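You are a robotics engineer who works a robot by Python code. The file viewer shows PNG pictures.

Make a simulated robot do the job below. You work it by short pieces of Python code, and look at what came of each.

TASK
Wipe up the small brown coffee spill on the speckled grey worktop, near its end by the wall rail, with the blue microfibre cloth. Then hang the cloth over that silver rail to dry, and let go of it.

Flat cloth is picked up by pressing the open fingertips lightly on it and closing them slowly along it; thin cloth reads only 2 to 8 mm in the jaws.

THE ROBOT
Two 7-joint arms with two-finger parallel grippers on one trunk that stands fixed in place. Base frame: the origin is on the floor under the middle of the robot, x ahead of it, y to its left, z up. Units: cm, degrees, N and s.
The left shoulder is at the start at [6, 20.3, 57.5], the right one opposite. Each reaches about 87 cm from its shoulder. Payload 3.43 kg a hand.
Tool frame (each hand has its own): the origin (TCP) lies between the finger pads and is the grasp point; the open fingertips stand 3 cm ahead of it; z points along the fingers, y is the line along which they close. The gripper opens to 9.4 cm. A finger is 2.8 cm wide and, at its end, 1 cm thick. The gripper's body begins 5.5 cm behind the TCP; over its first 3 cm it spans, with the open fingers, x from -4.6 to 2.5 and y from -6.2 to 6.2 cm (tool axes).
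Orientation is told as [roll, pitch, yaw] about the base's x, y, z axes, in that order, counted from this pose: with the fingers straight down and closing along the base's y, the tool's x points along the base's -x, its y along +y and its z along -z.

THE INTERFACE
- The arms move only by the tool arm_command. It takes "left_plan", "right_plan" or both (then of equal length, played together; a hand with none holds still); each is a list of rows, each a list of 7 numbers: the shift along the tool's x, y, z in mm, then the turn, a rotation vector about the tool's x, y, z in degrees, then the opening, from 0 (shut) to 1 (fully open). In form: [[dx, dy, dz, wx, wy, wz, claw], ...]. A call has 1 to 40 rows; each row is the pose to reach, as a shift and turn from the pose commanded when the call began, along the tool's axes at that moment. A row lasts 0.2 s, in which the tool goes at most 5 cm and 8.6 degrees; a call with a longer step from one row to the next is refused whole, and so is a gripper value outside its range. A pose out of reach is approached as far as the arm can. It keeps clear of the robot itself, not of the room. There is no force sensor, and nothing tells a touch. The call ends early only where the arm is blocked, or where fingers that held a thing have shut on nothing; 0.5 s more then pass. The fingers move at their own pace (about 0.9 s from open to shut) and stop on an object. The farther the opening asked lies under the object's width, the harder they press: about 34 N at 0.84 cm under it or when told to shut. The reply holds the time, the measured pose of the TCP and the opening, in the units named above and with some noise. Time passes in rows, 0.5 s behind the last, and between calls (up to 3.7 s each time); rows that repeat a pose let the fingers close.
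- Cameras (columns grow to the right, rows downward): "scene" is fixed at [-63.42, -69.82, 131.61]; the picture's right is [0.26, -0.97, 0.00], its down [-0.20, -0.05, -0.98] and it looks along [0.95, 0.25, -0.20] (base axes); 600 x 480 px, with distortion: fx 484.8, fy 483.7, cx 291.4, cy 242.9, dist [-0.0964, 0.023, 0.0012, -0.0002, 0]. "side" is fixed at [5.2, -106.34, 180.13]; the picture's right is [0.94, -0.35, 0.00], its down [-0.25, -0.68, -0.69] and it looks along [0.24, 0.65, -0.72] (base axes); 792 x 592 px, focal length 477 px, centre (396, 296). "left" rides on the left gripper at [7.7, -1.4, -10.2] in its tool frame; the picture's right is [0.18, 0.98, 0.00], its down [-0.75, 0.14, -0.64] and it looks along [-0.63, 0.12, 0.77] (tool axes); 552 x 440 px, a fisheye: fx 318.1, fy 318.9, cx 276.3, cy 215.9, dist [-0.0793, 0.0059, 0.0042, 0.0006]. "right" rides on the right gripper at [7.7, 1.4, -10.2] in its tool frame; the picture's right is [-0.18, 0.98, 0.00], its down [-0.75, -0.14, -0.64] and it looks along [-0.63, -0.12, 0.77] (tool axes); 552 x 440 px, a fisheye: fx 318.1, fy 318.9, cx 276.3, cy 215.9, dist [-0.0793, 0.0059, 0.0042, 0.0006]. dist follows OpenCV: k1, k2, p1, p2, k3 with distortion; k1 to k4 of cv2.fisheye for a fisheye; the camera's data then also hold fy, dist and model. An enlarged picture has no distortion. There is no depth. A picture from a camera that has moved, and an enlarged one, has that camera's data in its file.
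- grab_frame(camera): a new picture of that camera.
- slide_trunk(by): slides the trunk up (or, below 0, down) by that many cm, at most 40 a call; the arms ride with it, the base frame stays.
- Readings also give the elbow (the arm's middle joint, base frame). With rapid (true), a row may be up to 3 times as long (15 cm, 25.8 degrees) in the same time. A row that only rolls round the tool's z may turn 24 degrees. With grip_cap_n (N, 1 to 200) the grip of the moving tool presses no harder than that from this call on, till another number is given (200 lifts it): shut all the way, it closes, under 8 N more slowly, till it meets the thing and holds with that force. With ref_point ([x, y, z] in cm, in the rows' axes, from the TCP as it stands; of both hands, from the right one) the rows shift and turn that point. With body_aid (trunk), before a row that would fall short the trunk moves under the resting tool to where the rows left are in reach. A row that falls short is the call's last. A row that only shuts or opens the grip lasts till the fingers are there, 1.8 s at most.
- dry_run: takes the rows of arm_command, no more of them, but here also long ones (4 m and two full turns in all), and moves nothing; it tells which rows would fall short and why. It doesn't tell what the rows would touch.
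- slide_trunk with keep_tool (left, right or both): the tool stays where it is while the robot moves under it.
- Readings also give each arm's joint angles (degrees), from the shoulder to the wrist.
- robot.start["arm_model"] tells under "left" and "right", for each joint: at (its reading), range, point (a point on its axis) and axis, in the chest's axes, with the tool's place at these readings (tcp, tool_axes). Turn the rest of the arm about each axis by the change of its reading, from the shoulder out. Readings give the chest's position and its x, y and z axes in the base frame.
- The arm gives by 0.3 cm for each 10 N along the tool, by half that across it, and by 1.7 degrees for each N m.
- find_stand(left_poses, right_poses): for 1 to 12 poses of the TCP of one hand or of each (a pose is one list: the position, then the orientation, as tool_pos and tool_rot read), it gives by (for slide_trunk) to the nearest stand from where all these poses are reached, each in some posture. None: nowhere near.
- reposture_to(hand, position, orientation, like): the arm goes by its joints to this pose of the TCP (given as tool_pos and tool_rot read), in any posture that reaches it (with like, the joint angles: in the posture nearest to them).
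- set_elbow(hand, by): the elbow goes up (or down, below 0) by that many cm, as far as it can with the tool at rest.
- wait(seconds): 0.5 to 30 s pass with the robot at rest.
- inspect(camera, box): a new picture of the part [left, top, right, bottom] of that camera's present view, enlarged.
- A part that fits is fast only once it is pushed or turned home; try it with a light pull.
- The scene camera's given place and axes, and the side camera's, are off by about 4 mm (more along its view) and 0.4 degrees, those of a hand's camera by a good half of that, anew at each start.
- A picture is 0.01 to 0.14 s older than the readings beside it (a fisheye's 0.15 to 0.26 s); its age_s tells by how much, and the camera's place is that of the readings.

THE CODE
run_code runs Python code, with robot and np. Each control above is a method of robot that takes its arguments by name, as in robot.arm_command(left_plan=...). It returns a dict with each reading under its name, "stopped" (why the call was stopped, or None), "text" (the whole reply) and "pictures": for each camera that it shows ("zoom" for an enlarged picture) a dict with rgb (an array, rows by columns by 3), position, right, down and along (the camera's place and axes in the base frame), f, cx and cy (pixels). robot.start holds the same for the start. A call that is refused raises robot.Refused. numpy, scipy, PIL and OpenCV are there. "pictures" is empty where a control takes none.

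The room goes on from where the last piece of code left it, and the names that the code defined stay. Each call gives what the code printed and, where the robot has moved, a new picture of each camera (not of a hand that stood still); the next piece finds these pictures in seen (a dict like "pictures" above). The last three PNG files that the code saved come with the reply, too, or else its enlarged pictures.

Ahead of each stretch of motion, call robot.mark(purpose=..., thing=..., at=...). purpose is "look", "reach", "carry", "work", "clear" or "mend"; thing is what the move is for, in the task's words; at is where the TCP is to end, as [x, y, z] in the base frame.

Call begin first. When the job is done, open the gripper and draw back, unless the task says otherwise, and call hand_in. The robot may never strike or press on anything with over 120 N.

Request:
begin()

```text
The code runs in /workdir/runs/start0.
clock: 0.0
left_tool_pos: [42.51, 20.25, 85.65]
left_tool_rot: [0.1, 0.0, 0.0]
left_gripper_width: 9.41
left_joint angles: [-22.3, 12.3, 3.4, 60.1, -20.8, 115.1, 18.0]
left_elbow: [15.92, 27.3, 89.86]
right_tool_pos: [42.48, -20.34, 85.78]
right_tool_rot: [0.1, 0.0, 0.0]
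right_gripper_width: 9.42
right_joint angles: [-45.3, 13.5, -28.5, 59.9, -14.0, 113.5, 12.1]
right_elbow: [15.5, -25.2, 90.38]
trunk travel left (down, up): [-13.0, 12.0]
chest position: [0.09, 0.01, 57.32]
chest axes: [[1.0, 0.0, -0.002], [0.0, 1.0, 0.0], [0.002, 0.0, 1.0]]
at 0 s; pictures: scene, right, left, side
```

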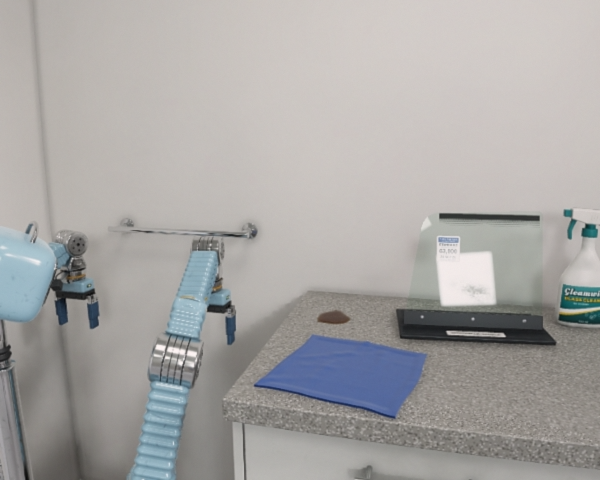

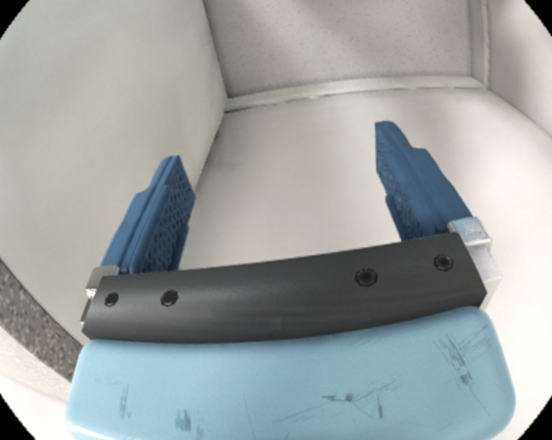

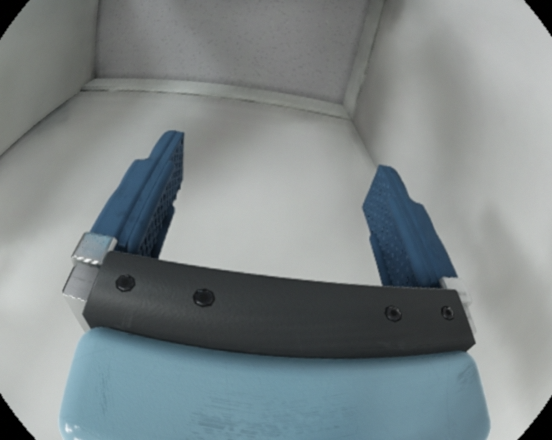

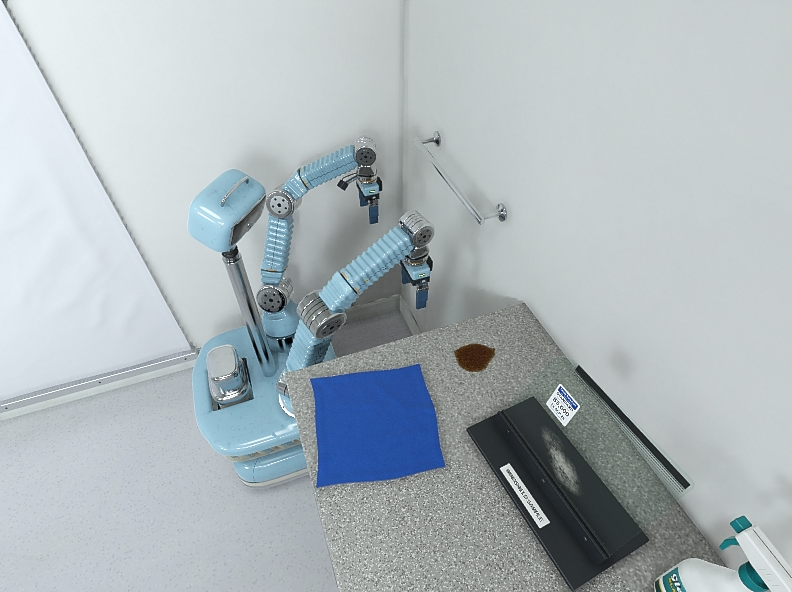

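```python
print(robot.start.keys())
print(robot.start['text'])
for k,v in robot.start['pictures'].items():
    print(k,{a:(b if a!='rgb' else b.shape) for a,b in v.items()})
print(robot.start['arm_model'])
z1=robot.inspect(camera='scene',box=[230,280,450,440])
z2=robot.inspect(camera='side',box=[280,320,520,510])
z3=robot.inspect(camera='scene',box=[90,190,280,270])
for z in (z1,z2,z3):
    print({a:(b if a!='rgb' else b.shape) for a,b in z['pictures']['zoom'].items()})
```

```text
dict_keys(['stopped', 'text', 'clock', 'left_tool_pos', 'left_tool_rot', 'left_gripper_width', 'left_joint angles', 'left_elbow', 'right_tool_pos', 'right_tool_rot', 'right_gripper_width', 'right_joint angles', 'right_elbow', 'trunk travel left (down, up)', 'chest position', 'chest axes', 'pictures', 'arm_model'])
clock: 0.0
left_tool_pos: [42.51, 20.25, 85.65]
left_tool_rot: [0.1, 0.0, 0.0]
left_gripper_width: 9.41
left_joint angles: [-22.3, 12.3, 3.4, 60.1, -20.8, 115.1, 18.0]
left_elbow: [15.92, 27.3, 89.86]
right_tool_pos: [42.48, -20.34, 85.78]
right_tool_rot: [0.1, 0.0, 0.0]
right_gripper_width: 9.42
right_joint angles: [-45.3, 13.5, -28.5, 59.9, -14.0, 113.5, 12.1]
right_elbow: [15.5, -25.2, 90.38]
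trunk travel left (down, up): [-13.0, 12.0]
chest position: [0.09, 0.01, 57.32]
chest axes: [[1.0, 0.0, -0.002], [0.0, 1.0, 0.0], [0.002, 0.0, 1.0]]
scene {'position': array([-63.42, -69.82, 131.61]), 'right': array([ 0.2575, -0.9663,  0.    ]), 'down': array([-0.1968, -0.0525, -0.979 ]), 'along': array([ 0.946 ,  0.2521, -0.2037]), 'f': 484.8, 'cx': 291.4, 'cy': 242.9, 'fy': 483.7, 'dist': array([-0.0964,  0.023 ,  0.0012, -0.0002,  0.    ]), 'model': 'radial', 'age_s': 0.054, 'rgb': (480, 600, 3)}
right {'position': array([ 34.76, -18.84,  95.85]), 'right': array([ 0.1837,  0.983 , -0.    ]), 'down': array([ 0.7545, -0.141 ,  0.641 ]), 'along': array([ 0.63  , -0.1178, -0.7676]), 'f': 318.1, 'cx': 276.3, 'cy': 215.9, 'fy': 318.9, 'dist': array([-0.0793,  0.0059,  0.0042,  0.0006]), 'model': 'fisheye', 'age_s': 0.209, 'rgb': (440, 552, 3)}
left {'position': array([34.86, 18.91, 95.82]), 'right': array([-0.1847,  0.9828, -0.0015]), 'down': array([0.7533, 0.1426, 0.6421]), 'along': array([ 0.6312,  0.1175, -0.7666]), 'f': 318.1, 'cx': 276.3, 'cy': 215.9, 'fy': 318.9, 'dist': array([-0.0793,  0.0059,  0.0042,  0.0006]), 'model': 'fisheye', 'age_s': 0.244, 'rgb': (440, 552, 3)}
side {'position': array([   5.2 , -106.34,  180.13]), 'right': array([ 0.9359, -0.3524,  0.    ]), 'down': array([-0.2549, -0.677 , -0.6904]), 'along': array([ 0.2433,  0.6461, -0.7234]), 'f': 477.1, 'cx': 396.0, 'cy': 296.0, 'age_s': 0.066, 'rgb': (592, 792, 3)}
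{'left': {'at': [-22.28, 12.28, 3.4, 60.09, -20.79, 115.07, 17.98], 'range': [[-129.0, 129.0], [-84.0, 118.0], [-147.0, 147.0], [2.0, 147.0], [-164.0, 164.0], [-115.0, 115.0], [-172.0, 172.0]], 'point': [[5.92, 14.73, -15.09], [5.89, 20.28, 0.12], [7.89, 22.95, 9.86], [15.79, 27.46, 32.39], [23.53, 26.3, 39.8], [42.06, 20.28, 48.99], [42.08, 20.28, 41.99]], 'axis': [[-0.0019, 0.3429, 0.9394], [0.3797, 0.8693, -0.3165], [-0.195, -0.2593, -0.9459], [0.4326, 0.8428, -0.3202], [-0.8603, 0.2796, -0.4264], [0.3087, 0.9512, 0.0009], [-0.0031, 0.0, 1.0]], 'slides': [False, False, False, False, False, False, False], 'tcp': [42.12, 20.28, 28.49], 'tool_axes': [[-1.0, 0.0001, -0.0031], [0.0001, 1.0, 0.0], [0.0031, 0.0, -1.0]]}, 'right': {'at': [-45.31, 13.48, -28.52, 59.87, -13.97, 113.55, 12.08], 'range': [[-129.0, 129.0], [-84.0, 118.0], [-147.0, 147.0], [2.0, 147.0], [-164.0, 164.0], [-115.0, 115.0], [-172.0, 172.0]], 'point': [[5.92, -14.73, -15.09], [5.89, -20.28, 0.12], [7.55, -22.12, 10.11], [14.88, -25.2, 33.07], [22.74, -24.41, 40.4], [42.02, -20.27, 49.09], [42.04, -20.27, 42.09]], 'axis': [[0.0019, 0.3429, -0.9394], [-0.7114, 0.6607, 0.2398], [0.162, -0.1779, 0.9706], [-0.2985, 0.9287, 0.22], [0.8948, 0.1921, 0.403], [-0.2095, 0.9778, -0.001], [0.004, -0.0002, -1.0]], 'slides': [False, False, False, False, False, False, False], 'tcp': [42.1, -20.28, 28.59], 'tool_axes': [[-1.0, -0.0003, -0.004], [-0.0003, 1.0, -0.0002], [0.004, -0.0002, -1.0]]}}
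{'position': array([-63.42, -69.82, 131.61]), 'right': array([ 0.2575, -0.9663,  0.    ]), 'down': array([-0.1968, -0.0525, -0.979 ]), 'along': array([ 0.946 ,  0.2521, -0.2037]), 'f': 1292.2, 'cx': 166.3, 'cy': -80.1, 'age_s': 0.054, 'rgb': (479, 600, 3)}
{'position': array([   5.2 , -106.34,  180.13]), 'right': array([ 0.9359, -0.3524,  0.    ]), 'down': array([-0.2549, -0.677 , -0.6904]), 'along': array([ 0.2433,  0.6461, -0.7234]), 'f': 1486.5, 'cx': 383.5, 'cy': -74.8, 'age_s': 0.066, 'rgb': (592, 792, 3)}
{'position': array([-63.42, -69.82, 131.61]), 'right': array([ 0.2575, -0.9663,  0.    ]), 'down': array([-0.1968, -0.0525, -0.979 ]), 'along': array([ 0.946 ,  0.2521, -0.2037]), 'f': 1502.5, 'cx': 635.2, 'cy': 280.4, 'age_s': 0.054, 'rgb': (479, 600, 3)}
at 0 s; pictures: 002_zoom.png, 003_zoom.png, 004_zoom.png
```

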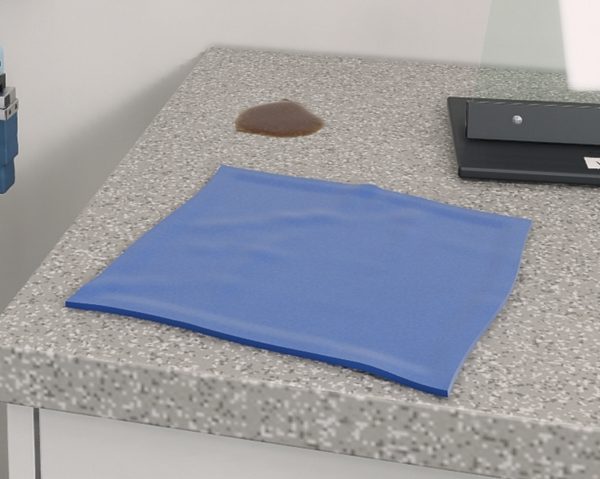

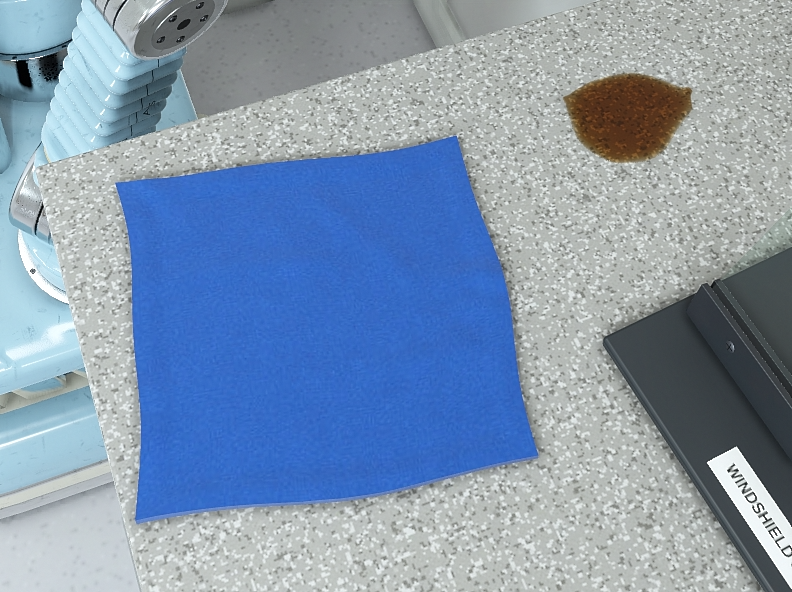

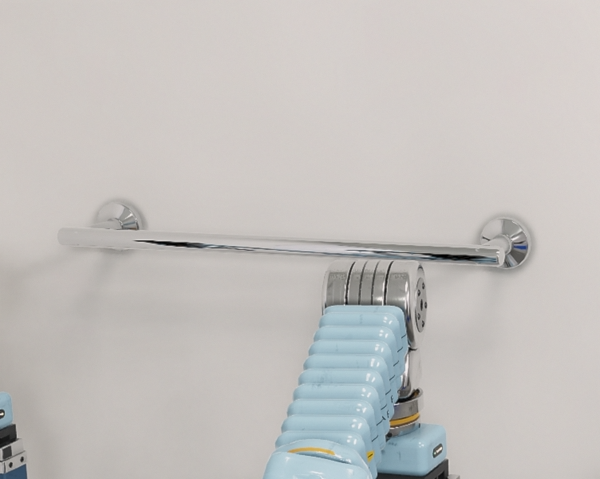

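```python
import cv2
from PIL import Image
def ray(p,u,v):
    if p.get('model')=='fisheye':
        K=np.array([[p['f'],0,p['cx']],[0,p['fy'],p['cy']],[0,0,1]])
        x,y=cv2.fisheye.undistortPoints(np.array([[[u,v]]],float),K,np.array(p['dist'],float))[0,0]
    elif p.get('model')=='radial':
        K=np.array([[p['f'],0,p['cx']],[0,p['fy'],p['cy']],[0,0,1]])
        x,y=cv2.undistortPoints(np.array([[[u,v]]],float),K,np.array(p['dist'],float))[0,0]
    else:
        x=(u-p['cx'])/p['f'];y=(v-p['cy'])/p['f']
    d=p['along']+x*p['right']+y*p['down']
    return np.array(p['position'],float),d/np.linalg.norm(d)
def tri(*obs):
    A=np.zeros((3,3));b=np.zeros(3);rs=[]
    for p,u,v in obs:
        o,d=ray(p,u,v);M=np.eye(3)-np.outer(d,d);A+=M;b+=M@o;rs.append((o,d))
    X=np.linalg.solve(A,b)
    return X.round(2),[round(float(np.linalg.norm(np.cross(X-o,d))),2) for o,d in rs]
def onz(p,u,v,z):
    o,d=ray(p,u,v);return (o+d*(z-o[2])/d[2]).round(2)
def proj(p,X):
    d=np.array(X,float)-p['position'];c=np.array([d@p['right'],d@p['down'],d@p['along']])
    if p.get('model')=='fisheye':
        K=np.array([[p['f'],0,p['cx']],[0,p['fy'],p['cy']],[0,0,1]])
        return cv2.fisheye.projectPoints(c.reshape(1,1,3),np.zeros(3),np.zeros(3),K,np.array(p['dist'],float))[0][0,0]
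    if p.get('model')=='radial':
        K=np.array([[p['f'],0,p['cx']],[0,p['fy'],p['cy']],[0,0,1]])
        return cv2.projectPoints(c.reshape(1,1,3),np.zeros(3),np.zeros(3),K,np.array(p['dist'],float))[0][0,0]
    return np.array([p['cx']+p['f']*c[0]/c[2],p['cy']+p['f']*c[1]/c[2]])
Z1,Z2,Z3=[z['pictures']['zoom'] for z in (z1,z2,z3)]
for n,a,b in [('c nearleft',(66,301),(116,183)),('c farleft',(221,165),(457,136)),('c farright',(532,220),(538,455)),('c nearright',(448,391),(136,519)),('spill tip',(286,99),(691,89)),('stand corner',(459,169),(603,339))]:
    print(n,tri((Z1,*a),(Z2,*b)))
S=robot.start['pictures']
print('far corner',tri((S['scene'],308,291),(S['side'],524,302)))
print('near corner',tri((S['scene'],222,399),(S['side'],285,373)))
Z4=robot.inspect(camera='side',box=[395,115,535,235])['pictures']['zoom']
Z5=robot.inspect(camera='side',box=[380,240,540,380])['pictures']['zoom']
Z6=robot.inspect(camera='scene',box=[190,270,370,430])['pictures']['zoom']
```

```text
c nearleft (array([  8.44, -43.9 ,  90.94]), [0.16, 0.16])
c farleft (array([ 32.68, -48.68,  90.99]), [0.13, 0.13])
c farright (array([ 28.04, -72.78,  91.2 ]), [0.21, 0.21])
c nearright (array([  3.87, -67.97,  91.2 ]), [0.27, 0.27])
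spill tip (array([ 50.91, -50.78,  90.58]), [0.24, 0.24])
stand corner (array([ 35.16, -67.32,  91.66]), [0.16, 0.16])
far corner (array([ 65.3 , -40.15,  90.36]), [0.32, 0.32])
near corner (array([  3.52, -39.96,  90.27]), [0.19, 0.19])
at 0 s; pictures: 005_zoom.png, 006_zoom.png, 007_zoom.png
```

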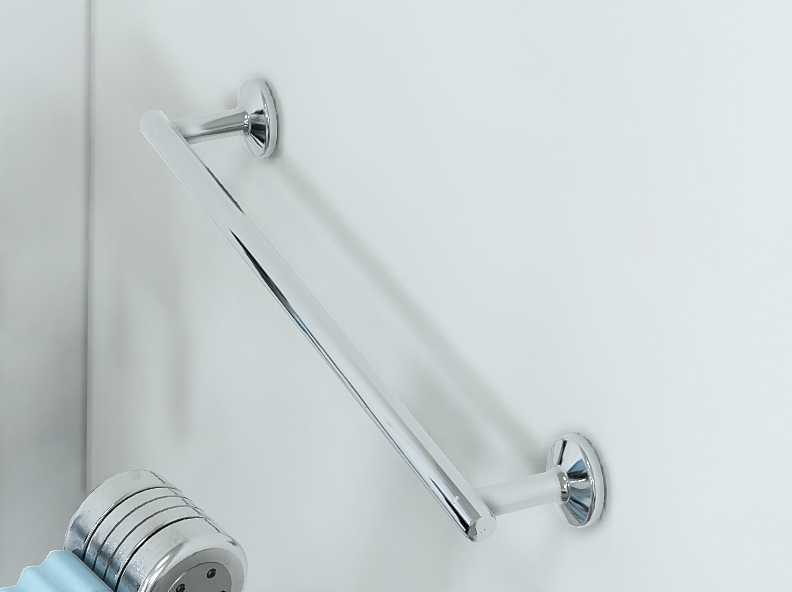

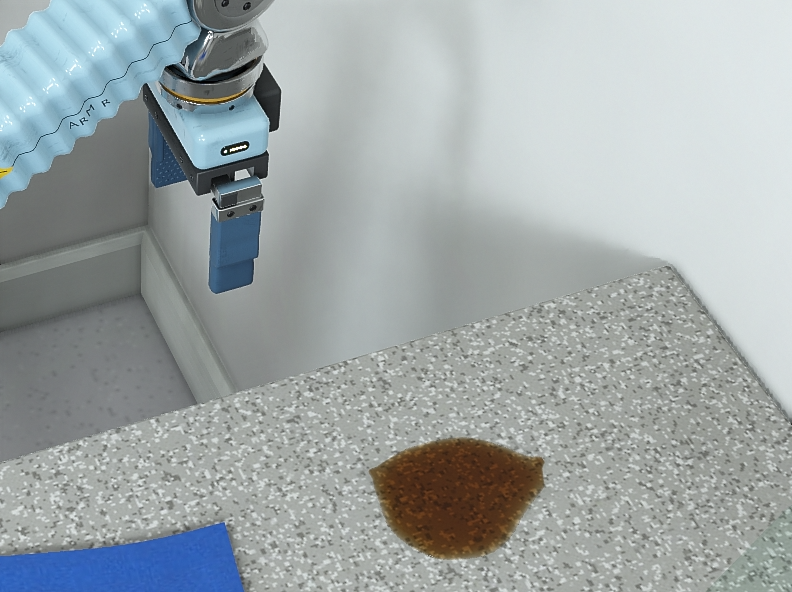

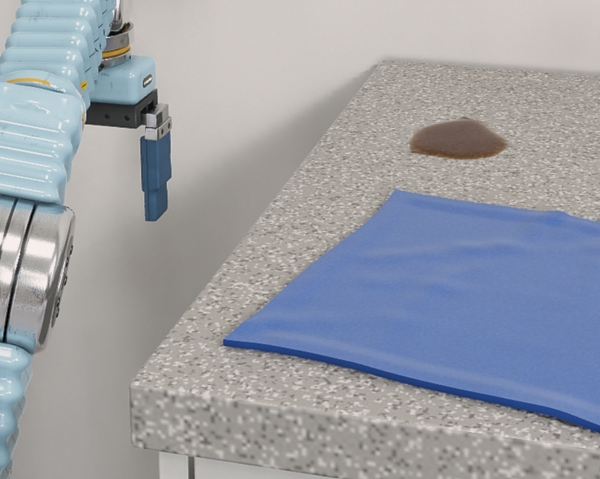

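```python
print('rail near end',tri((Z3,501,258),(Z4,483,528)))
print('rail far end',tri((Z3,61,236),(Z4,152,122)))
print('near flange',tri((Z3,507,242),(Z4,579,479)))
print('far flange',tri((Z3,120,225),(Z4,260,118)))
print('finger tip a',tri((Z6,156,221),(Z5,211,293)),'b',tri((Z6,167,208),(Z5,254,283)))
print('far corner',tri((Z6,381,60),(Z5,668,266)))
print('near corner',tri((Z6,131,381),(Z2,36,167)))
for uv in [(370,471),(400,452),(440,440),(480,438),(520,455),(542,458),(543,485),(520,520),(490,553),(455,559),(420,550),(390,520)]:
    print(onz(Z5,*uv,90.5))
print('stand',[onz(S['side'],*uv,91.6) for uv in [(466,429),(531,396),(648,540),(574,588)]])
print('glass',tri((S['scene'],440,213),(S['side'],579,366)),tri((S['scene'],540,216),(S['side'],690,486)))
Z7=robot.inspect(camera='side',box=[320,130,460,320])['pictures']['zoom']
Z8=robot.inspect(camera='scene',box=[30,220,250,360])['pictures']['zoom']
Z9=robot.inspect(camera='side',box=[450,330,720,592])['pictures']['zoom']
```

```text
rail near end (array([ 59.04, -24.82, 106.73]), [0.2, 0.2])
rail far end (array([ 59.18,  19.74, 106.57]), [0.09, 0.09])
near flange (array([ 65.45, -23.1 , 106.94]), [0.17, 0.17])
far flange (array([ 65.64,  17.6 , 106.68]), [0.1, 0.1])
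finger tip a (array([ 41.48, -26.04,  82.32]), [0.27, 0.27]) b (array([ 44.56, -25.92,  82.13]), [0.15, 0.15])
far corner (array([ 65.31, -40.16,  90.36]), [0.09, 0.09])
near corner (array([  3.38, -40.2 ,  90.49]), [0.15, 0.15])
[ 41.69 -47.8   90.5 ]
[ 43.83 -47.2   90.5 ]
[ 46.3  -47.23  90.5 ]
[ 48.46 -47.89  90.5 ]
[ 49.99 -49.74  90.5 ]
[ 51.03 -50.36  90.5 ]
[ 50.18 -52.02  90.5 ]
[ 47.88 -53.66  90.5 ]
[ 45.35 -55.    90.5 ]
[ 43.42 -54.69  90.5 ]
[ 41.93 -53.51  90.5 ]
[ 41.29 -51.18  90.5 ]
stand [array([ 35.12, -67.13,  91.6 ]), array([ 51.57, -65.09,  91.6 ]), array([ 55.14, -96.99,  91.6 ]), array([ 38.92, -98.59,  91.6 ])]
glass (array([ 48.95, -74.5 , 116.22]), [0.06, 0.06]) (array([ 51.15, -96.26, 116.2 ]), [0.13, 0.13])
at 0 s; pictures: 008_zoom.png, 009_zoom.png, 010_zoom.png
```

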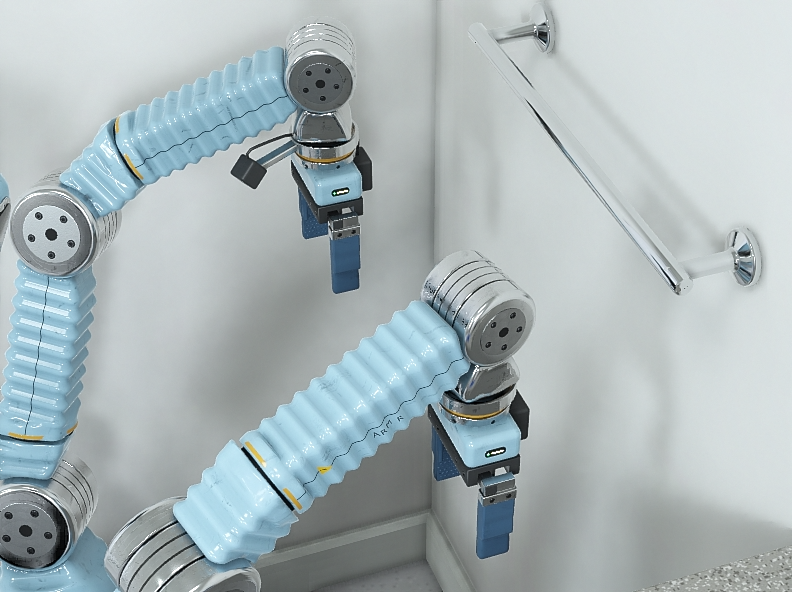

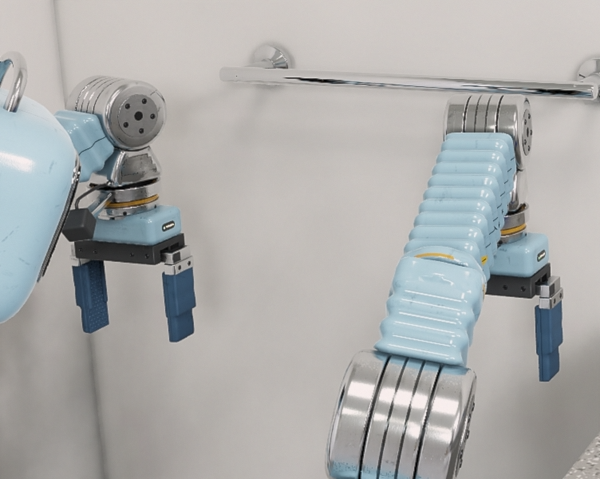

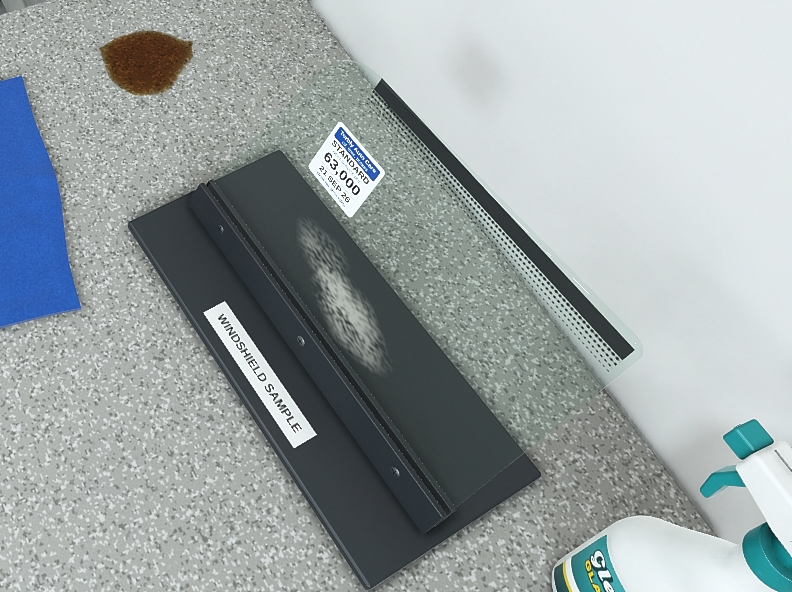

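```python
from scipy.spatial.transform import Rotation as Rot, Slerp
from scipy.optimize import least_squares
R0=np.diag([-1.,1,-1])
def rpy2R(r): return Rot.from_euler('xyz',r,degrees=True).as_matrix()@R0
def R2rpy(R): return Rot.from_matrix(R@R0).as_euler('xyz',degrees=True)
def Rz(a): return Rot.from_euler('z',a,degrees=True).as_matrix()
def Ry(a): return Rot.from_euler('y',a,degrees=True).as_matrix()
def Rx(a): return Rot.from_euler('x',a,degrees=True).as_matrix()
def ori(yaw,tilt=0,az=0):
    # fingers lean by tilt toward azimuth az
    return Rz(az)@Ry(-tilt)@Rz(-az)@Rz(yaw)@R0
AM=robot.start['arm_model']['right']
def fk(q,chest=np.array([0.09,0.01,69.32]),CA=np.array(robot.start['chest axes']).T):
    R=np.eye(3);t=np.zeros(3);pts=[];axs=[]
    for i in range(7):
        p=np.array(AM['point'][i]);a=np.array(AM['axis'][i]);a=a/np.linalg.norm(a)
        pts.append(R@p+t);axs.append(R@a)
        Ri=Rot.from_rotvec(a*np.radians(q[i]-AM['at'][i])).as_matrix()
        t=R@(p-Ri@p)+t;R=R@Ri
    P=R@np.array(AM['tcp'])+t;T=R@np.array(AM['tool_axes']).T
    return CA@P+chest,CA@T,np.array([CA@p+chest for p in pts]),np.array([CA@a for a in axs])
lo,hi=np.array(AM['range']).T
def ik(P,R,q0,w=0.002,**k):
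    def f(q):
        p,T,_,_=fk(q,**k)
        return np.r_[p-P,np.degrees(Rot.from_matrix(T@R.T).as_rotvec())*0.4,w*(q-q0)]
    s=least_squares(f,np.clip(q0,lo+.01,hi-.01),bounds=(lo,hi))
    return s.x,np.linalg.norm(s.fun[:6])
def dtable(p):
    return np.linalg.norm([max(3.4-p[0],0),max(p[1]+40.1,0),max(p[2]-90.8,0)])
def clear(q,**k):
    _,_,pts,_=fk(q,**k)
    up=min(dtable(pts[1]+(pts[3]-pts[1])*t) for t in np.linspace(0,1,20))
    fo=min(dtable(pts[3]+(pts[5]-pts[3])*t) for t in np.linspace(0,1,20))
    return round(up,1),round(dtable(pts[3]),1),round(fo,1),pts[3].round(1)
q=np.array(robot.start['right_joint angles'],float)
print(fk(q)[0],fk(q)[2])
poses=[]
for n,tip,R in [('above',(19.6,-51.4,96),ori(-11)),('pinch',(19.6,-51.4,91),ori(-11)),('w0',(37,-51,91.8),ori(-90,35)),('w1',(54,-48,91.8),ori(-90,35)),('w2',(54,-55,91.8),ori(-90,35)),('w2b',(54,-55,91.8),ori(-90,42)),('w2c',(54,-55,91.8),ori(-105,40,-15)),('up',(46,-45,116),ori(-90,80,-10)),('over',(63,-8,130),ori(-90,110)),('over2',(63,-8,128),ori(-90,100)),('down',(62,-8,113),ori(-90,80)),('rel',(55,-8,107),ori(-90,80))]:
    P=np.array(tip)-3*R[:,2]
    q,e=ik(P,R,q);print(n,q.round(0),round(e,2),clear(q))
    poses.append(list(P.round(2))+list(R2rpy(R).round(2)))
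print(robot.find_stand(right_poses=[[float(x) for x in p] for p in poses])['text'])
print(robot.dry_run(right_plan=[[0,0,20,0,0,10,1]]))
```

```text
[ 42.27043198 -20.2586252   97.80355348] [[  5.97982    -14.72        54.21816   ]
 [  5.98024032 -20.27000013  69.42821995]
 [  7.66297461 -22.10765634  79.4148678 ]
 [ 15.0449324  -25.18136672 102.3591095 ]
 [ 22.92452084 -24.38588061 109.66748483]
 [ 42.22652588 -20.23565216 118.30369313]
 [ 42.23420144 -20.24008247 111.30365617]]
above [ 56. -12.   9.  61. -13. 115. -43.] 0.04 (np.float64(13.9), np.float64(16.5), np.float64(16.4), array([  4.4, -28.8, 102.8]))
pinch [ 56. -17.   6.  76. -11. 104. -43.] 0.0 (np.float64(15.4), np.float64(18.2), np.float64(16.8), array([  2.8, -26.8, 103.2]))
w0 [ 65. -15.  16.  82.  18.  75.  37.] 0.0 (np.float64(15.5), np.float64(18.4), np.float64(16.0), array([  4.4, -26.6, 103.3]))
w1 [ 38.   9.  24.  60. -11.  73.  68.] 0.0 (np.float64(8.0), np.float64(9.8), np.float64(9.8), array([ 13.6, -35.5,  99.4]))
w2 [ 41.  18.  23.  42. -10.  81.  60.] 0.0 (np.float64(4.3), np.float64(5.7), np.float64(5.7), array([ 17.5, -38.6,  96.3]))
w2b [47. 12. 23. 55. -1. 69. 56.] 0.0 (np.float64(5.9), np.float64(7.8), np.float64(7.8), array([ 13.9, -37.6,  98.2]))
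w2c [ 41.   9.  21.  60. -14.  64.  77.] 0.0 (np.float64(7.5), np.float64(9.3), np.float64(9.3), array([ 13.3, -36.1,  99.2]))
up [ 23. -18.   9.  73.   4.  40.  59.] 0.0 (np.float64(14.0), np.float64(16.6), np.float64(16.6), array([ -0.3, -28.8, 102.3]))
over [-25.  27.  32.  42.  74. -38. -36.] 0.01 (np.float64(19.2), np.float64(21.1), np.float64(21.1), array([ 21.8, -21.2, 100.1]))
over2 [-28.  30.  37.  33.  85. -48. -52.] 0.0 (np.float64(19.8), np.float64(22.5), np.float64(22.5), array([ 22.5, -19.4,  99.7]))
down [-16.  17.  35.  67.  99. -54. -39.] 0.0 (np.float64(15.7), np.float64(17.6), np.float64(17.6), array([ 17.8, -26. , 101.3]))
rel [-13.   2.  32.  94.  97. -49. -21.] 0.0 (np.float64(13.5), np.float64(16.0), np.float64(16.0), array([  9.7, -29.3, 102.5]))
by: None
{'stopped': None, 'text': 'every row is in reach', 'every row is in reach': '', 'pictures': {}}
at 0 s; pictures: scene, side
```

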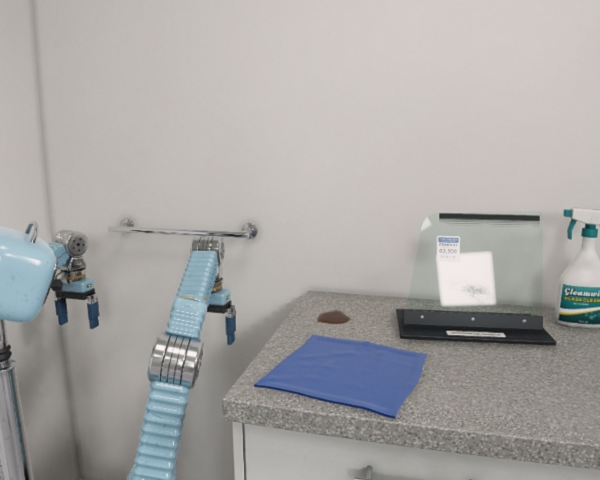

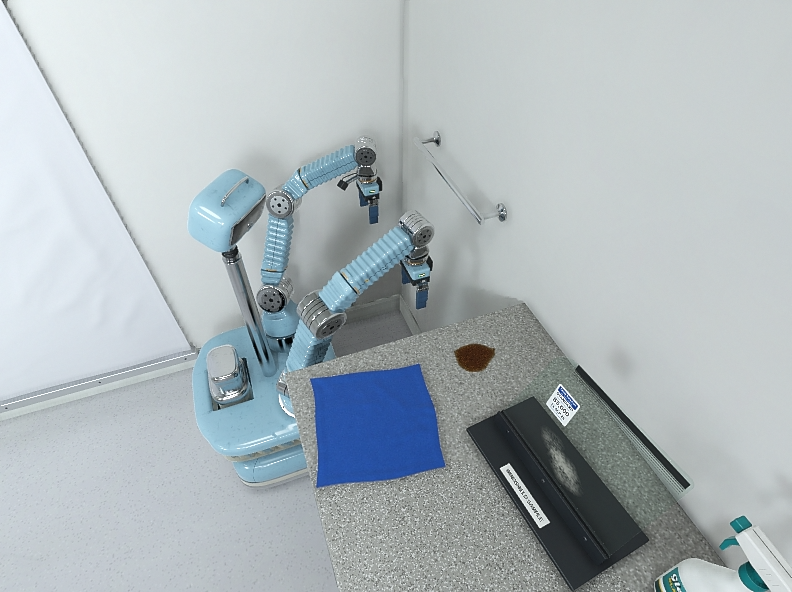

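```python
for p in poses:
    print(np.round(p,1),robot.find_stand(right_poses=[[float(x) for x in p]])['text'])
def sweep(tip,R,q0):
    P=np.array(tip)-3*R[:,2]
    for j3 in (-90,-70,-50,-30,-10,10,30):
        def f(q):
            p,T,_,_=fk(q)
            return np.r_[p-P,np.degrees(Rot.from_matrix(T@R.T).as_rotvec())*0.4,(q[2]-j3)]
        s=least_squares(f,np.clip(q0,lo+.01,hi-.01),bounds=(lo,hi))
        print('  ',s.x.round(0),round(np.linalg.norm(s.fun),2),*clear(s.x))
for tip,R in [((19.6,-51.4,91),ori(-11)),((53,-54.5,91.8),ori(-90,40)),((53,-54.5,91.8),ori(-105,40,-15))]:
    print(tip);sweep(tip,R,np.array([20,10,-10,60,0,70,30.]))
```

```text
[ 19.6 -51.4  99.    0.    0.  -11. ] by: None
[ 19.6 -51.4  94.    0.    0.  -11. ] by: 10.0
[ 35.3 -51.   94.3  35.    0.  -90. ] by: 10.0
[ 52.3 -48.   94.3  35.    0.  -90. ] by: 10.0
[ 52.3 -55.   94.3  35.    0.  -90. ] by: None
[ 52. -55.  94.  42.  -0. -90.] by: None
[  52.1  -54.5   94.1   40.     0.  -105. ] by: 10.0
[ 43.1 -44.5 116.5  79.8  -9.8 -98.2] by: 10.0
[ 60.2  -8.  129.  110.   -0.  -90. ] by: None
[ 60.   -8.  127.5 100.   -0.  -90. ] by: None
[ 59.   -8.  113.5  80.   -0.  -90. ] by: 10.0
[ 52.   -8.  107.5  80.   -0.  -90. ] by: 10.0
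(19.6, -51.4, 91)
   [-38.   2. -90.  54. -11. 115. -46.] 6.86 9.7 11.9 11.9 [  9.3 -33.9 100.9]
   [-32.  -6. -70.  57. -21. 115. -37.] 6.54 8.1 10.3 10.3 [  5.9 -35.9 100.2]
   [-28. -16. -49.  67. -30. 115. -25.] 4.32 6.8 9.0 9.0 [  0.8 -37.3  99. ]
   [-15. -22. -30.  76. -34. 114. -19.] 0.0 9.3 11.4 11.0 [ -3.3 -35.6  98.9]
   [ 28. -17. -10.  76. -19. 107. -35.] 0.0 13.4 15.8 15.0 [-1.000e-01 -2.960e+01  1.021e+02]
   [ 63. -17.  10.  76.  -9. 104. -45.] 0.0 15.9 18.7 17.1 [  3.6 -26.2 103.3]
   [105. -22.  30.  76.   6. 104. -62.] 0.0 18.2 21.4 18.1 [ 10.4 -22.9 103.5]
(53, -54.5, 91.8)
   [-19.  26. -90.  56.  52.  82.  33.] 0.0 12.5 13.3 11.7 [ 21.4 -29.5  98.9]
   [-15.  18. -70.  56.  35.  76.  39.] 0.0 11.1 12.3 11.6 [ 18.2 -31.6  99.7]
   [ -5.  13. -50.  56.  23.  73.  45.] 0.0 9.8 11.2 10.9 [ 16.4 -33.3  99.7]
   [  8.  11. -30.  56.  15.  72.  48.] 0.0 8.7 10.3 10.2 [ 15.3 -34.5  99.4]
   [ 22.  10. -10.  56.   9.  71.  52.] 0.0 7.8 9.5 9.5 [ 14.5 -35.6  99.1]
   [37. 10. 10. 56.  3. 71. 55.] 0.0 6.9 8.7 8.7 [ 13.9 -36.6  98.8]
   [52. 11. 30. 56. -4. 71. 58.] 0.0 5.9 7.9 7.9 [ 13.4 -37.7  98.3]
(53, -54.5, 91.8)
   [-34.  21. -90.  63.  33.  67.  52.] 0.0 14.5 16.0 13.9 [ 18.2 -27.6 100.9]
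   [-29.  12. -70.  63.  14.  63.  62.] 0.0 12.2 14.0 13.2 [ 15.2 -30.6 101.1]
   [-17.   9. -50.  63.   4.  63.  67.] 0.0 10.8 12.6 12.4 [ 13.9 -32.3 100.8]
   [ -1.   7. -30.  63.  -2.  63.  71.] 0.0 10.0 11.8 11.7 [ 13.2 -33.4 100.5]
   [ 16.   6. -10.  63.  -6.  63.  73.] 0.0 9.3 11.1 11.1 [ 12.7 -34.3 100.2]
   [ 33.   6.  10.  63. -10.  63.  75.] 0.0 8.6 10.5 10.5 [ 12.4 -35.  100. ]
   [ 50.   7.  30.  63. -15.  63.  77.] 0.0 7.8 9.8 9.8 [ 12.  -35.8  99.6]
at 0 s; pictures: scene, side
```

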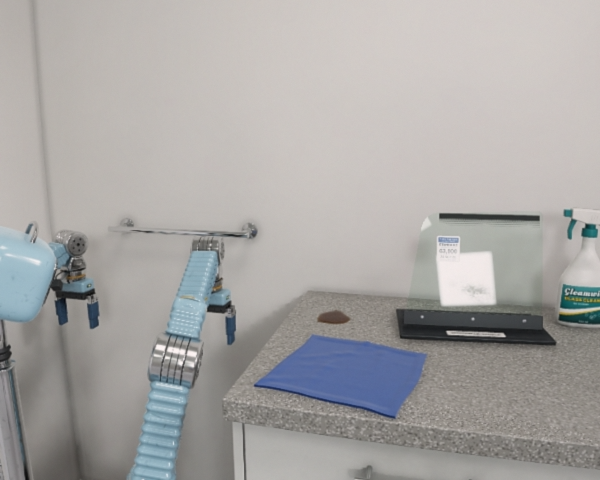

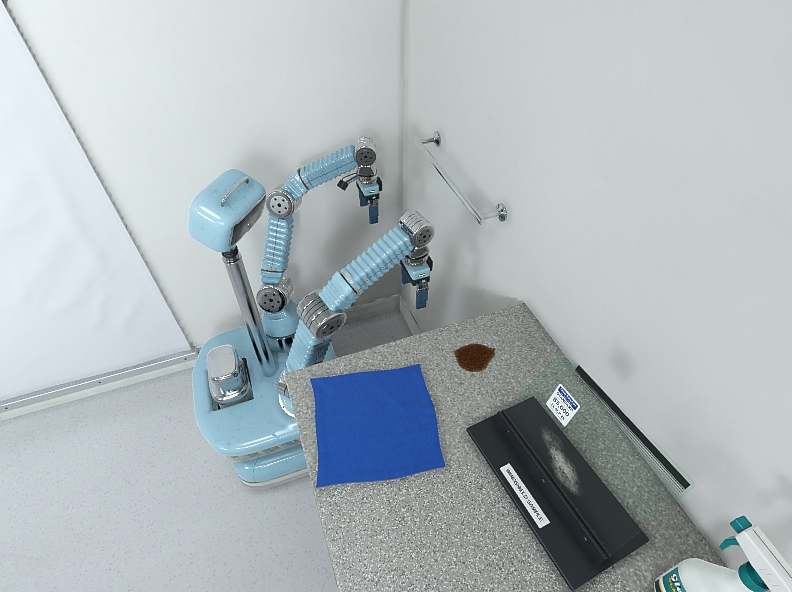

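```python
robot.mark(purpose='reach',thing='blue microfibre cloth',at=[19.4,-51.4,94.0])
r=robot.slide_trunk(by=12)
print(r['text'])
```

```text
clock: 2.0
left_tool_pos: [42.45, 20.28, 97.55]
left_tool_rot: [0.1, 0.1, 0.0]
left_gripper_width: 9.41
left_joint angles: [-22.0, 12.3, 3.7, 60.2, -20.8, 115.0, 18.1]
left_elbow: [15.91, 27.58, 101.71]
right_tool_pos: [42.44, -20.24, 97.75]
right_tool_rot: [0.1, 0.0, 0.0]
right_gripper_width: 9.42
right_joint angles: [-45.6, 13.5, -28.9, 60.0, -13.9, 113.5, 12.0]
right_elbow: [15.08, -25.28, 102.26]
trunk travel left (down, up): [-25.0, 0.0]
chest position: [0.26, 0.02, 69.46]
chest axes: [[1.0, 0.0, -0.002], [0.0, 1.0, 0.0], [0.002, 0.0, 1.0]]
at 2 s; pictures: scene, right, left, side
```

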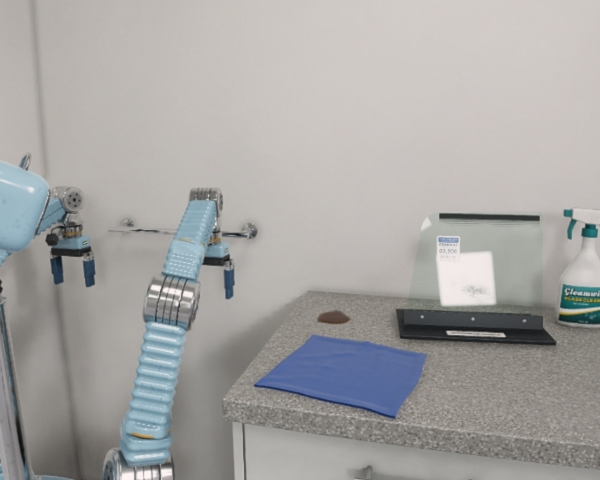

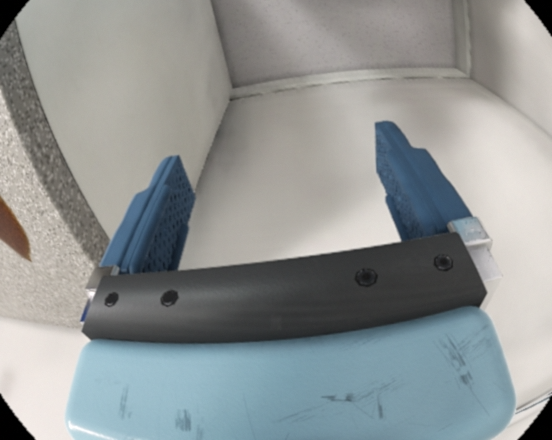

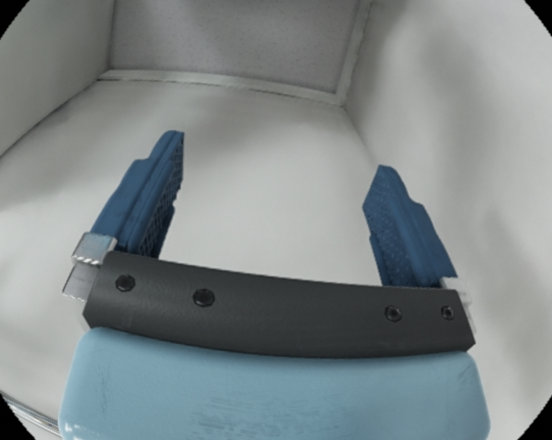

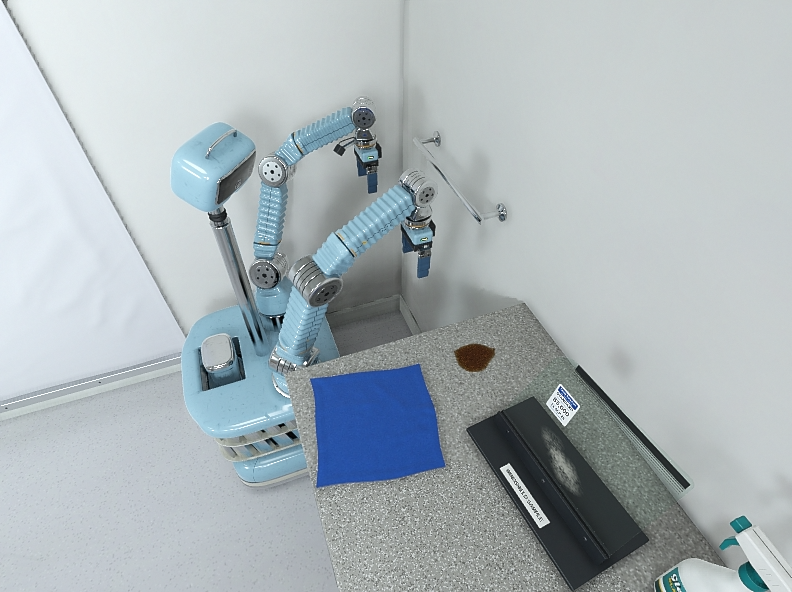

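```python
from scipy.interpolate import PchipInterpolator
from scipy.spatial.transform import RotationSpline
cmdP=np.array([42.46,-20.28,97.75]);cmdR=rpy2R([0.05,0,0]);cmdG=1.0
last=r
def path(wps,v=2.5,w=6.0,start=None,ease=True,n=None):
    """wps: list of (P,R,g); smooth path from the commanded pose; v cm/row, w deg/row peak"""
    P0,Rr0,g0=start if start is not None else (cmdP,cmdR,cmdG)
    Ps=np.array([P0]+[np.array(x[0],float) for x in wps]);Rs=Rot.from_matrix([Rr0]+[x[1] for x in wps]);gs=np.array([g0]+[x[2] for x in wps])
    d=[max(np.linalg.norm(Ps[i+1]-Ps[i])/v,np.degrees((Rs[i+1]*Rs[i].inv()).magnitude())/w,0.3) for i in range(len(wps))]
    t=np.r_[0,np.cumsum(d)];T=t[-1]
    if n is None: n=int(np.ceil(T))+(2 if ease else 0)
    sp=np.ones(n)
    if ease and n>=4: sp[0]=sp[-1]=0.3;sp[1]=sp[-2]=0.7
    s=np.clip(np.cumsum(sp)/sp.sum()*T,0,T)
    Pi=PchipInterpolator(t,Ps)(s);Ri=Slerp(t,Rs)(s).as_matrix();gi=np.interp(s,t,gs)
    return list(zip(Pi,Ri,gi))
def rows(seq):
    out=[]
    for P,R,g in seq:
        out.append([float(x) for x in np.r_[cmdR.T@(np.array(P)-cmdP)*10,np.degrees(Rot.from_matrix(cmdR.T@R).as_rotvec()),g]])
    return out
def dry(seq):
    return robot.dry_run(right_plan=rows(seq))['text']
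def show(r):
    print('t',r['clock'],'stopped',r['stopped'],'pos',r['right_tool_pos'],'rot',r['right_tool_rot'],'w',r['right_gripper_width'],'q',r['right_joint angles'],'elbow',r['right_elbow'],'chest',r['chest position'])
    print('   cmd',cmdP.round(2),R2rpy(cmdR).round(1),'err',(np.array(r['right_tool_pos'])-cmdP).round(2),'clear',*clear(np.array(r['right_joint angles']),chest=np.array(r['chest position']))[:3])
def go(seq,**k):
    global cmdP,cmdR,cmdG,last
    r=robot.arm_command(right_plan=rows(seq),**k);last=r
    cmdP,cmdR,cmdG=np.array(seq[-1][0],float),seq[-1][1],float(seq[-1][2])
    show(r)
    if r['stopped']: print(r['text'])
    return r
def simq(seq,q=None,every=2):
    q=np.array(last['right_joint angles'],float) if q is None else q
    for i,(P,R,g) in enumerate(seq):
        q,e=ik(P,R,q)
        if i%every==0 or i==len(seq)-1: print(i,np.round(P,1),q.round(0),round(e,2),*clear(q))
    return q
# cloth left edge
for uv in [(116,183),(170,178),(240,166),(300,160),(380,152),(457,136)]: print(onz(Z2,*uv,91.0))
s1=path([((34,-38,97.2),ori(-6),0.8),((19.3,-51.4,95.6),ori(-11),0.64)],v=3)
print(len(s1),dry(s1));simq(s1)
```

```text
[  8.44 -43.75  91.  ]
[ 12.15 -44.69  91.  ]
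[ 17.12 -45.47  91.  ]
[ 21.31 -46.49  91.  ]
[ 26.95 -47.87  91.  ]
[ 32.7  -48.53  91.  ]
16 every row is in reach
0 [ 42.2 -21.1  97.7] [-45.  13. -29.  60. -14. 114.  11.] 0.0 16.2 18.6 18.6 [ 14.9 -25.5 102.3]
2 [ 40.6 -25.9  97.7] [-43.   8. -31.  63. -17. 114.   8.] 0.0 14.5 16.7 16.7 [ 13.  -28.  102.3]
4 [ 38.2 -31.1  97.5] [-42.   2. -32.  66. -20. 114.   5.] 0.0 12.5 14.7 14.7 [ 10.6 -30.6 102. ]
6 [ 35.4 -35.9  97.3] [-40.  -3. -34.  68. -24. 115.   2.] 0.0 10.7 12.9 12.9 [  8.2 -32.8 101.5]
8 [ 32.3 -40.3  97.1] [-25.  -7. -25.  70. -26. 115.  -4.] 0.0 9.9 12.1 12.1 [  5.7 -33.8 101.2]
10 [ 28.5 -44.3  96.7] [-17. -11. -23.  71. -27. 115. -10.] 0.0 9.4 11.6 11.6 [  3.  -34.3 100.8]
12 [ 24.1 -48.1  96.2] [-12. -16. -24.  72. -29. 115. -16.] 0.0 9.4 11.5 11.5 [  0.3 -34.4 100.4]
14 [ 20.1 -50.9  95.7] [ -8. -19. -27.  72. -31. 115. -22.] 0.0 9.8 12.0 11.9 [ -1.8 -34.4  99.9]
15 [ 19.3 -51.4  95.6] [ -8. -20. -27.  72. -31. 115. -24.] 0.0 9.9 12.1 11.9 [ -2.2 -34.3  99.9]
at 2 s; pictures: scene, side
```

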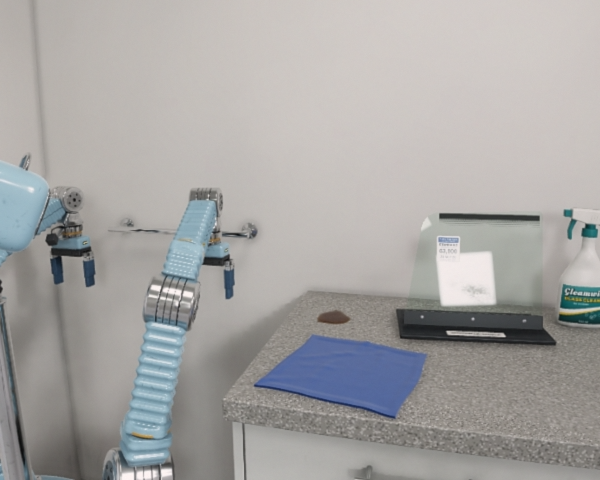

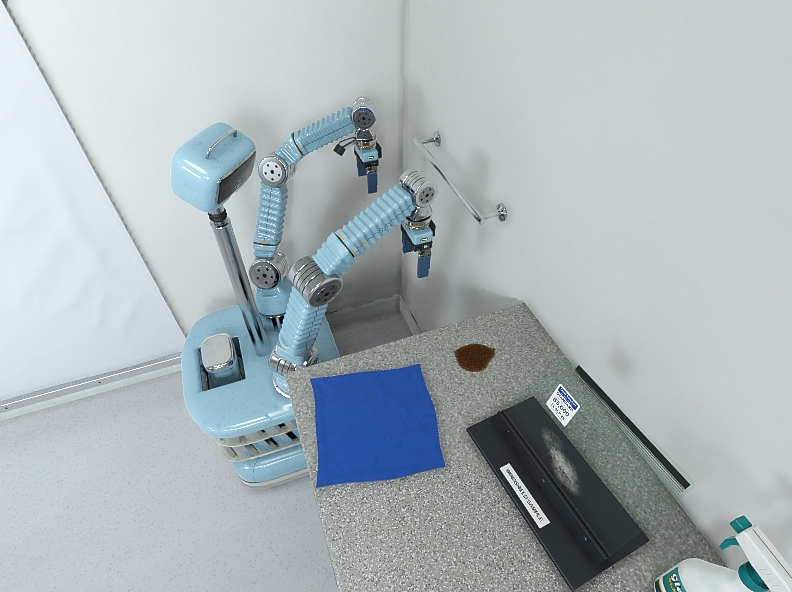

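```python
s1=path([((33,-38,97.2),ori(-6),0.8),((19.3,-51.4,95.8),ori(-11),0.64)],v=3)
r=go(s1)
A1=robot.inspect(camera='scene',box=[270,290,370,390])['pictures']['zoom']
A2=robot.inspect(camera='side',box=[310,330,440,430])['pictures']['zoom']
```

```text
t 6.6 stopped None pos [19.28, -51.33, 95.87] rot [-0.1, -0.3, -11.1] w 5.89 q [-4.8, -19.4, -25.5, 71.6, -30.1, 114.9, -24.5] elbow [-2.12, -33.91, 100.13] chest [0.06, -0.09, 69.4]
   cmd [ 19.3 -51.4  95.8] [  0.   0. -11.] err [-0.02  0.07  0.07] clear 10.2 12.5 12.3
at 7 s; pictures: scene, right, side, 032_zoom.png, 033_zoom.png
```

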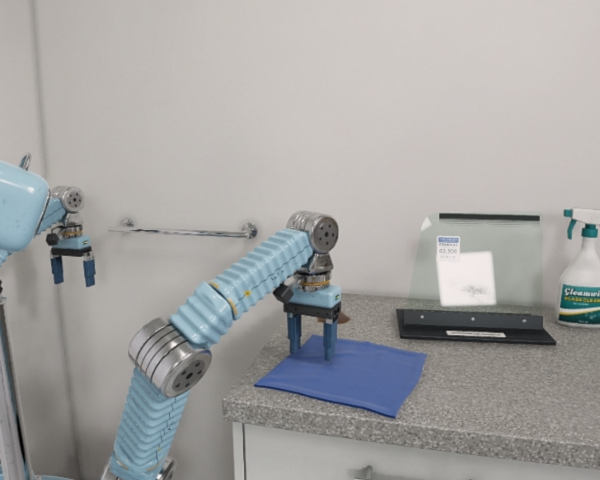

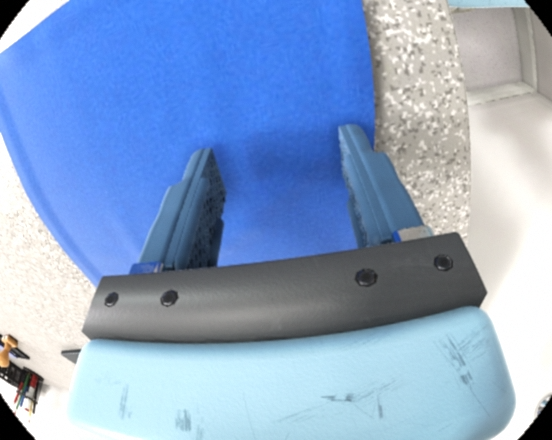

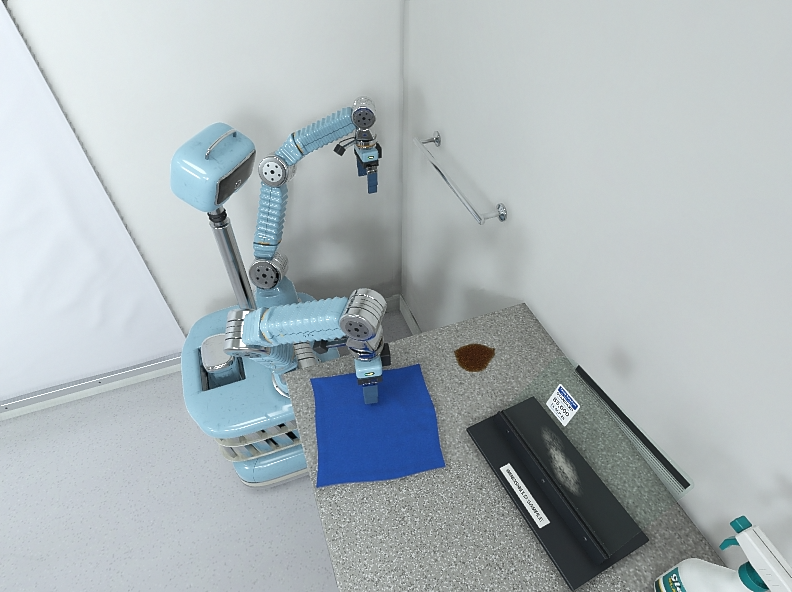

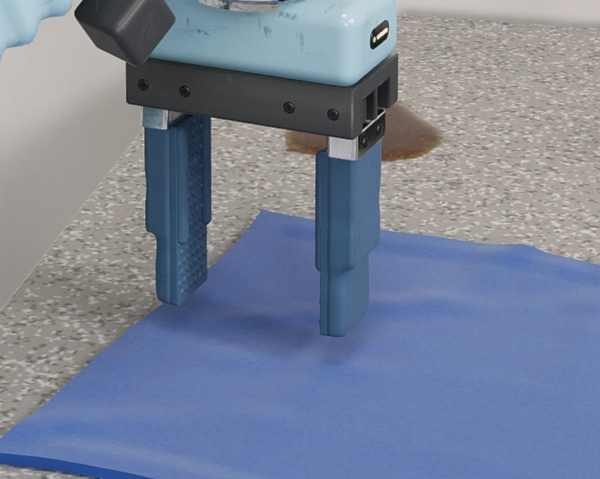

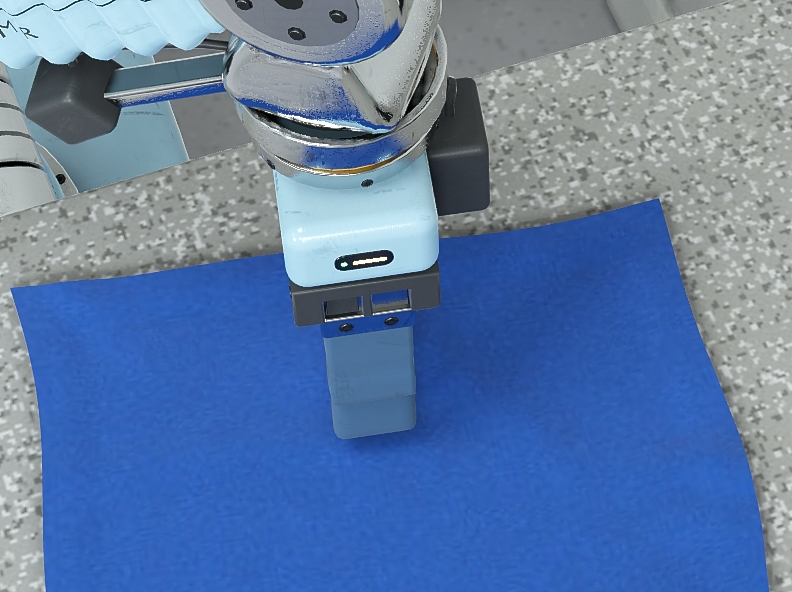

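```python
P=np.array(r['right_tool_pos']);R=rpy2R(r['right_tool_rot'])
for sx in (1,-1):
    X=P+R@np.array([1.4*sx,-2.95-1.0,3]);print(X.round(2),proj(A1,X).round(),proj(A2,X).round())
print(tri((A1,345,338),(A2,334,439)),tri((A1,368,312),(A2,416,430)))
H=seen['right']
for z in (90.5,91,91.5):
    print(z,'cloth edge',[onz(H,*uv,z) for uv in [(362,0),(372,60),(375,130)]],'table edge',[onz(H,*uv,z-0.5) for uv in [(447,5),(466,100),(470,200)]],'corner',onz(H,-1,55,z))
```

```text
[ 17.16 -54.94  92.87] [329. 330.] [323. 436.]
[ 19.91 -55.48  92.88] [356. 302.] [402. 424.]
(array([ 17.47, -55.31,  92.62]), [0.24, 0.24]) (array([ 20.34, -55.78,  92.41]), [0.16, 0.16])
90.5 cloth edge [array([ 13.12, -44.46,  90.5 ]), array([ 16.38, -45.  ,  90.5 ]), array([ 20.34, -45.89,  90.5 ])] table edge [array([ 14.16, -39.47,  90.  ]), array([ 20.21, -39.43,  90.  ]), array([ 28.34, -39.39,  90.  ])] corner [  4.09 -65.31  90.5 ]
91 cloth edge [array([ 13.08, -44.59,  91.  ]), array([ 16.23, -45.1 ,  91.  ]), array([ 20.07, -45.97,  91.  ])] table edge [array([ 14.09, -39.75,  90.5 ]), array([ 19.95, -39.71,  90.5 ]), array([ 27.82, -39.67,  90.5 ])] corner [  4.35 -64.76  91.  ]
91.5 cloth edge [array([ 13.04, -44.71,  91.5 ]), array([ 16.09, -45.21,  91.5 ]), array([ 19.8 , -46.04,  91.5 ])] table edge [array([ 14.02, -40.03,  91.  ]), array([ 19.69, -39.98,  91.  ]), array([ 27.31, -39.95,  91.  ])] corner [  4.6  -64.21  91.5 ]
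at 7 s; pictures: none, as the robot has not moved
```

```python
r=go(path([((19.3,-51.4,93.95),ori(-11),0.64)],v=0.7))
A1=robot.inspect(camera='scene',box=[270,290,370,390])['pictures']['zoom']
```

```text
t 7.8 stopped None pos [19.17, -51.37, 94.45] rot [-0.1, -0.2, -11.1] w 5.89 q [-4.5, -20.9, -25.6, 75.9, -30.1, 112.3, -23.6] elbow [-3.1, -33.83, 99.78] chest [0.05, -0.06, 69.42]
   cmd [ 19.3  -51.4   93.95] [  0.   0. -11.] err [-0.13  0.03  0.5 ] clear 10.5 12.8 12.3
at 8 s; pictures: scene, right, side, 036_zoom.png
```

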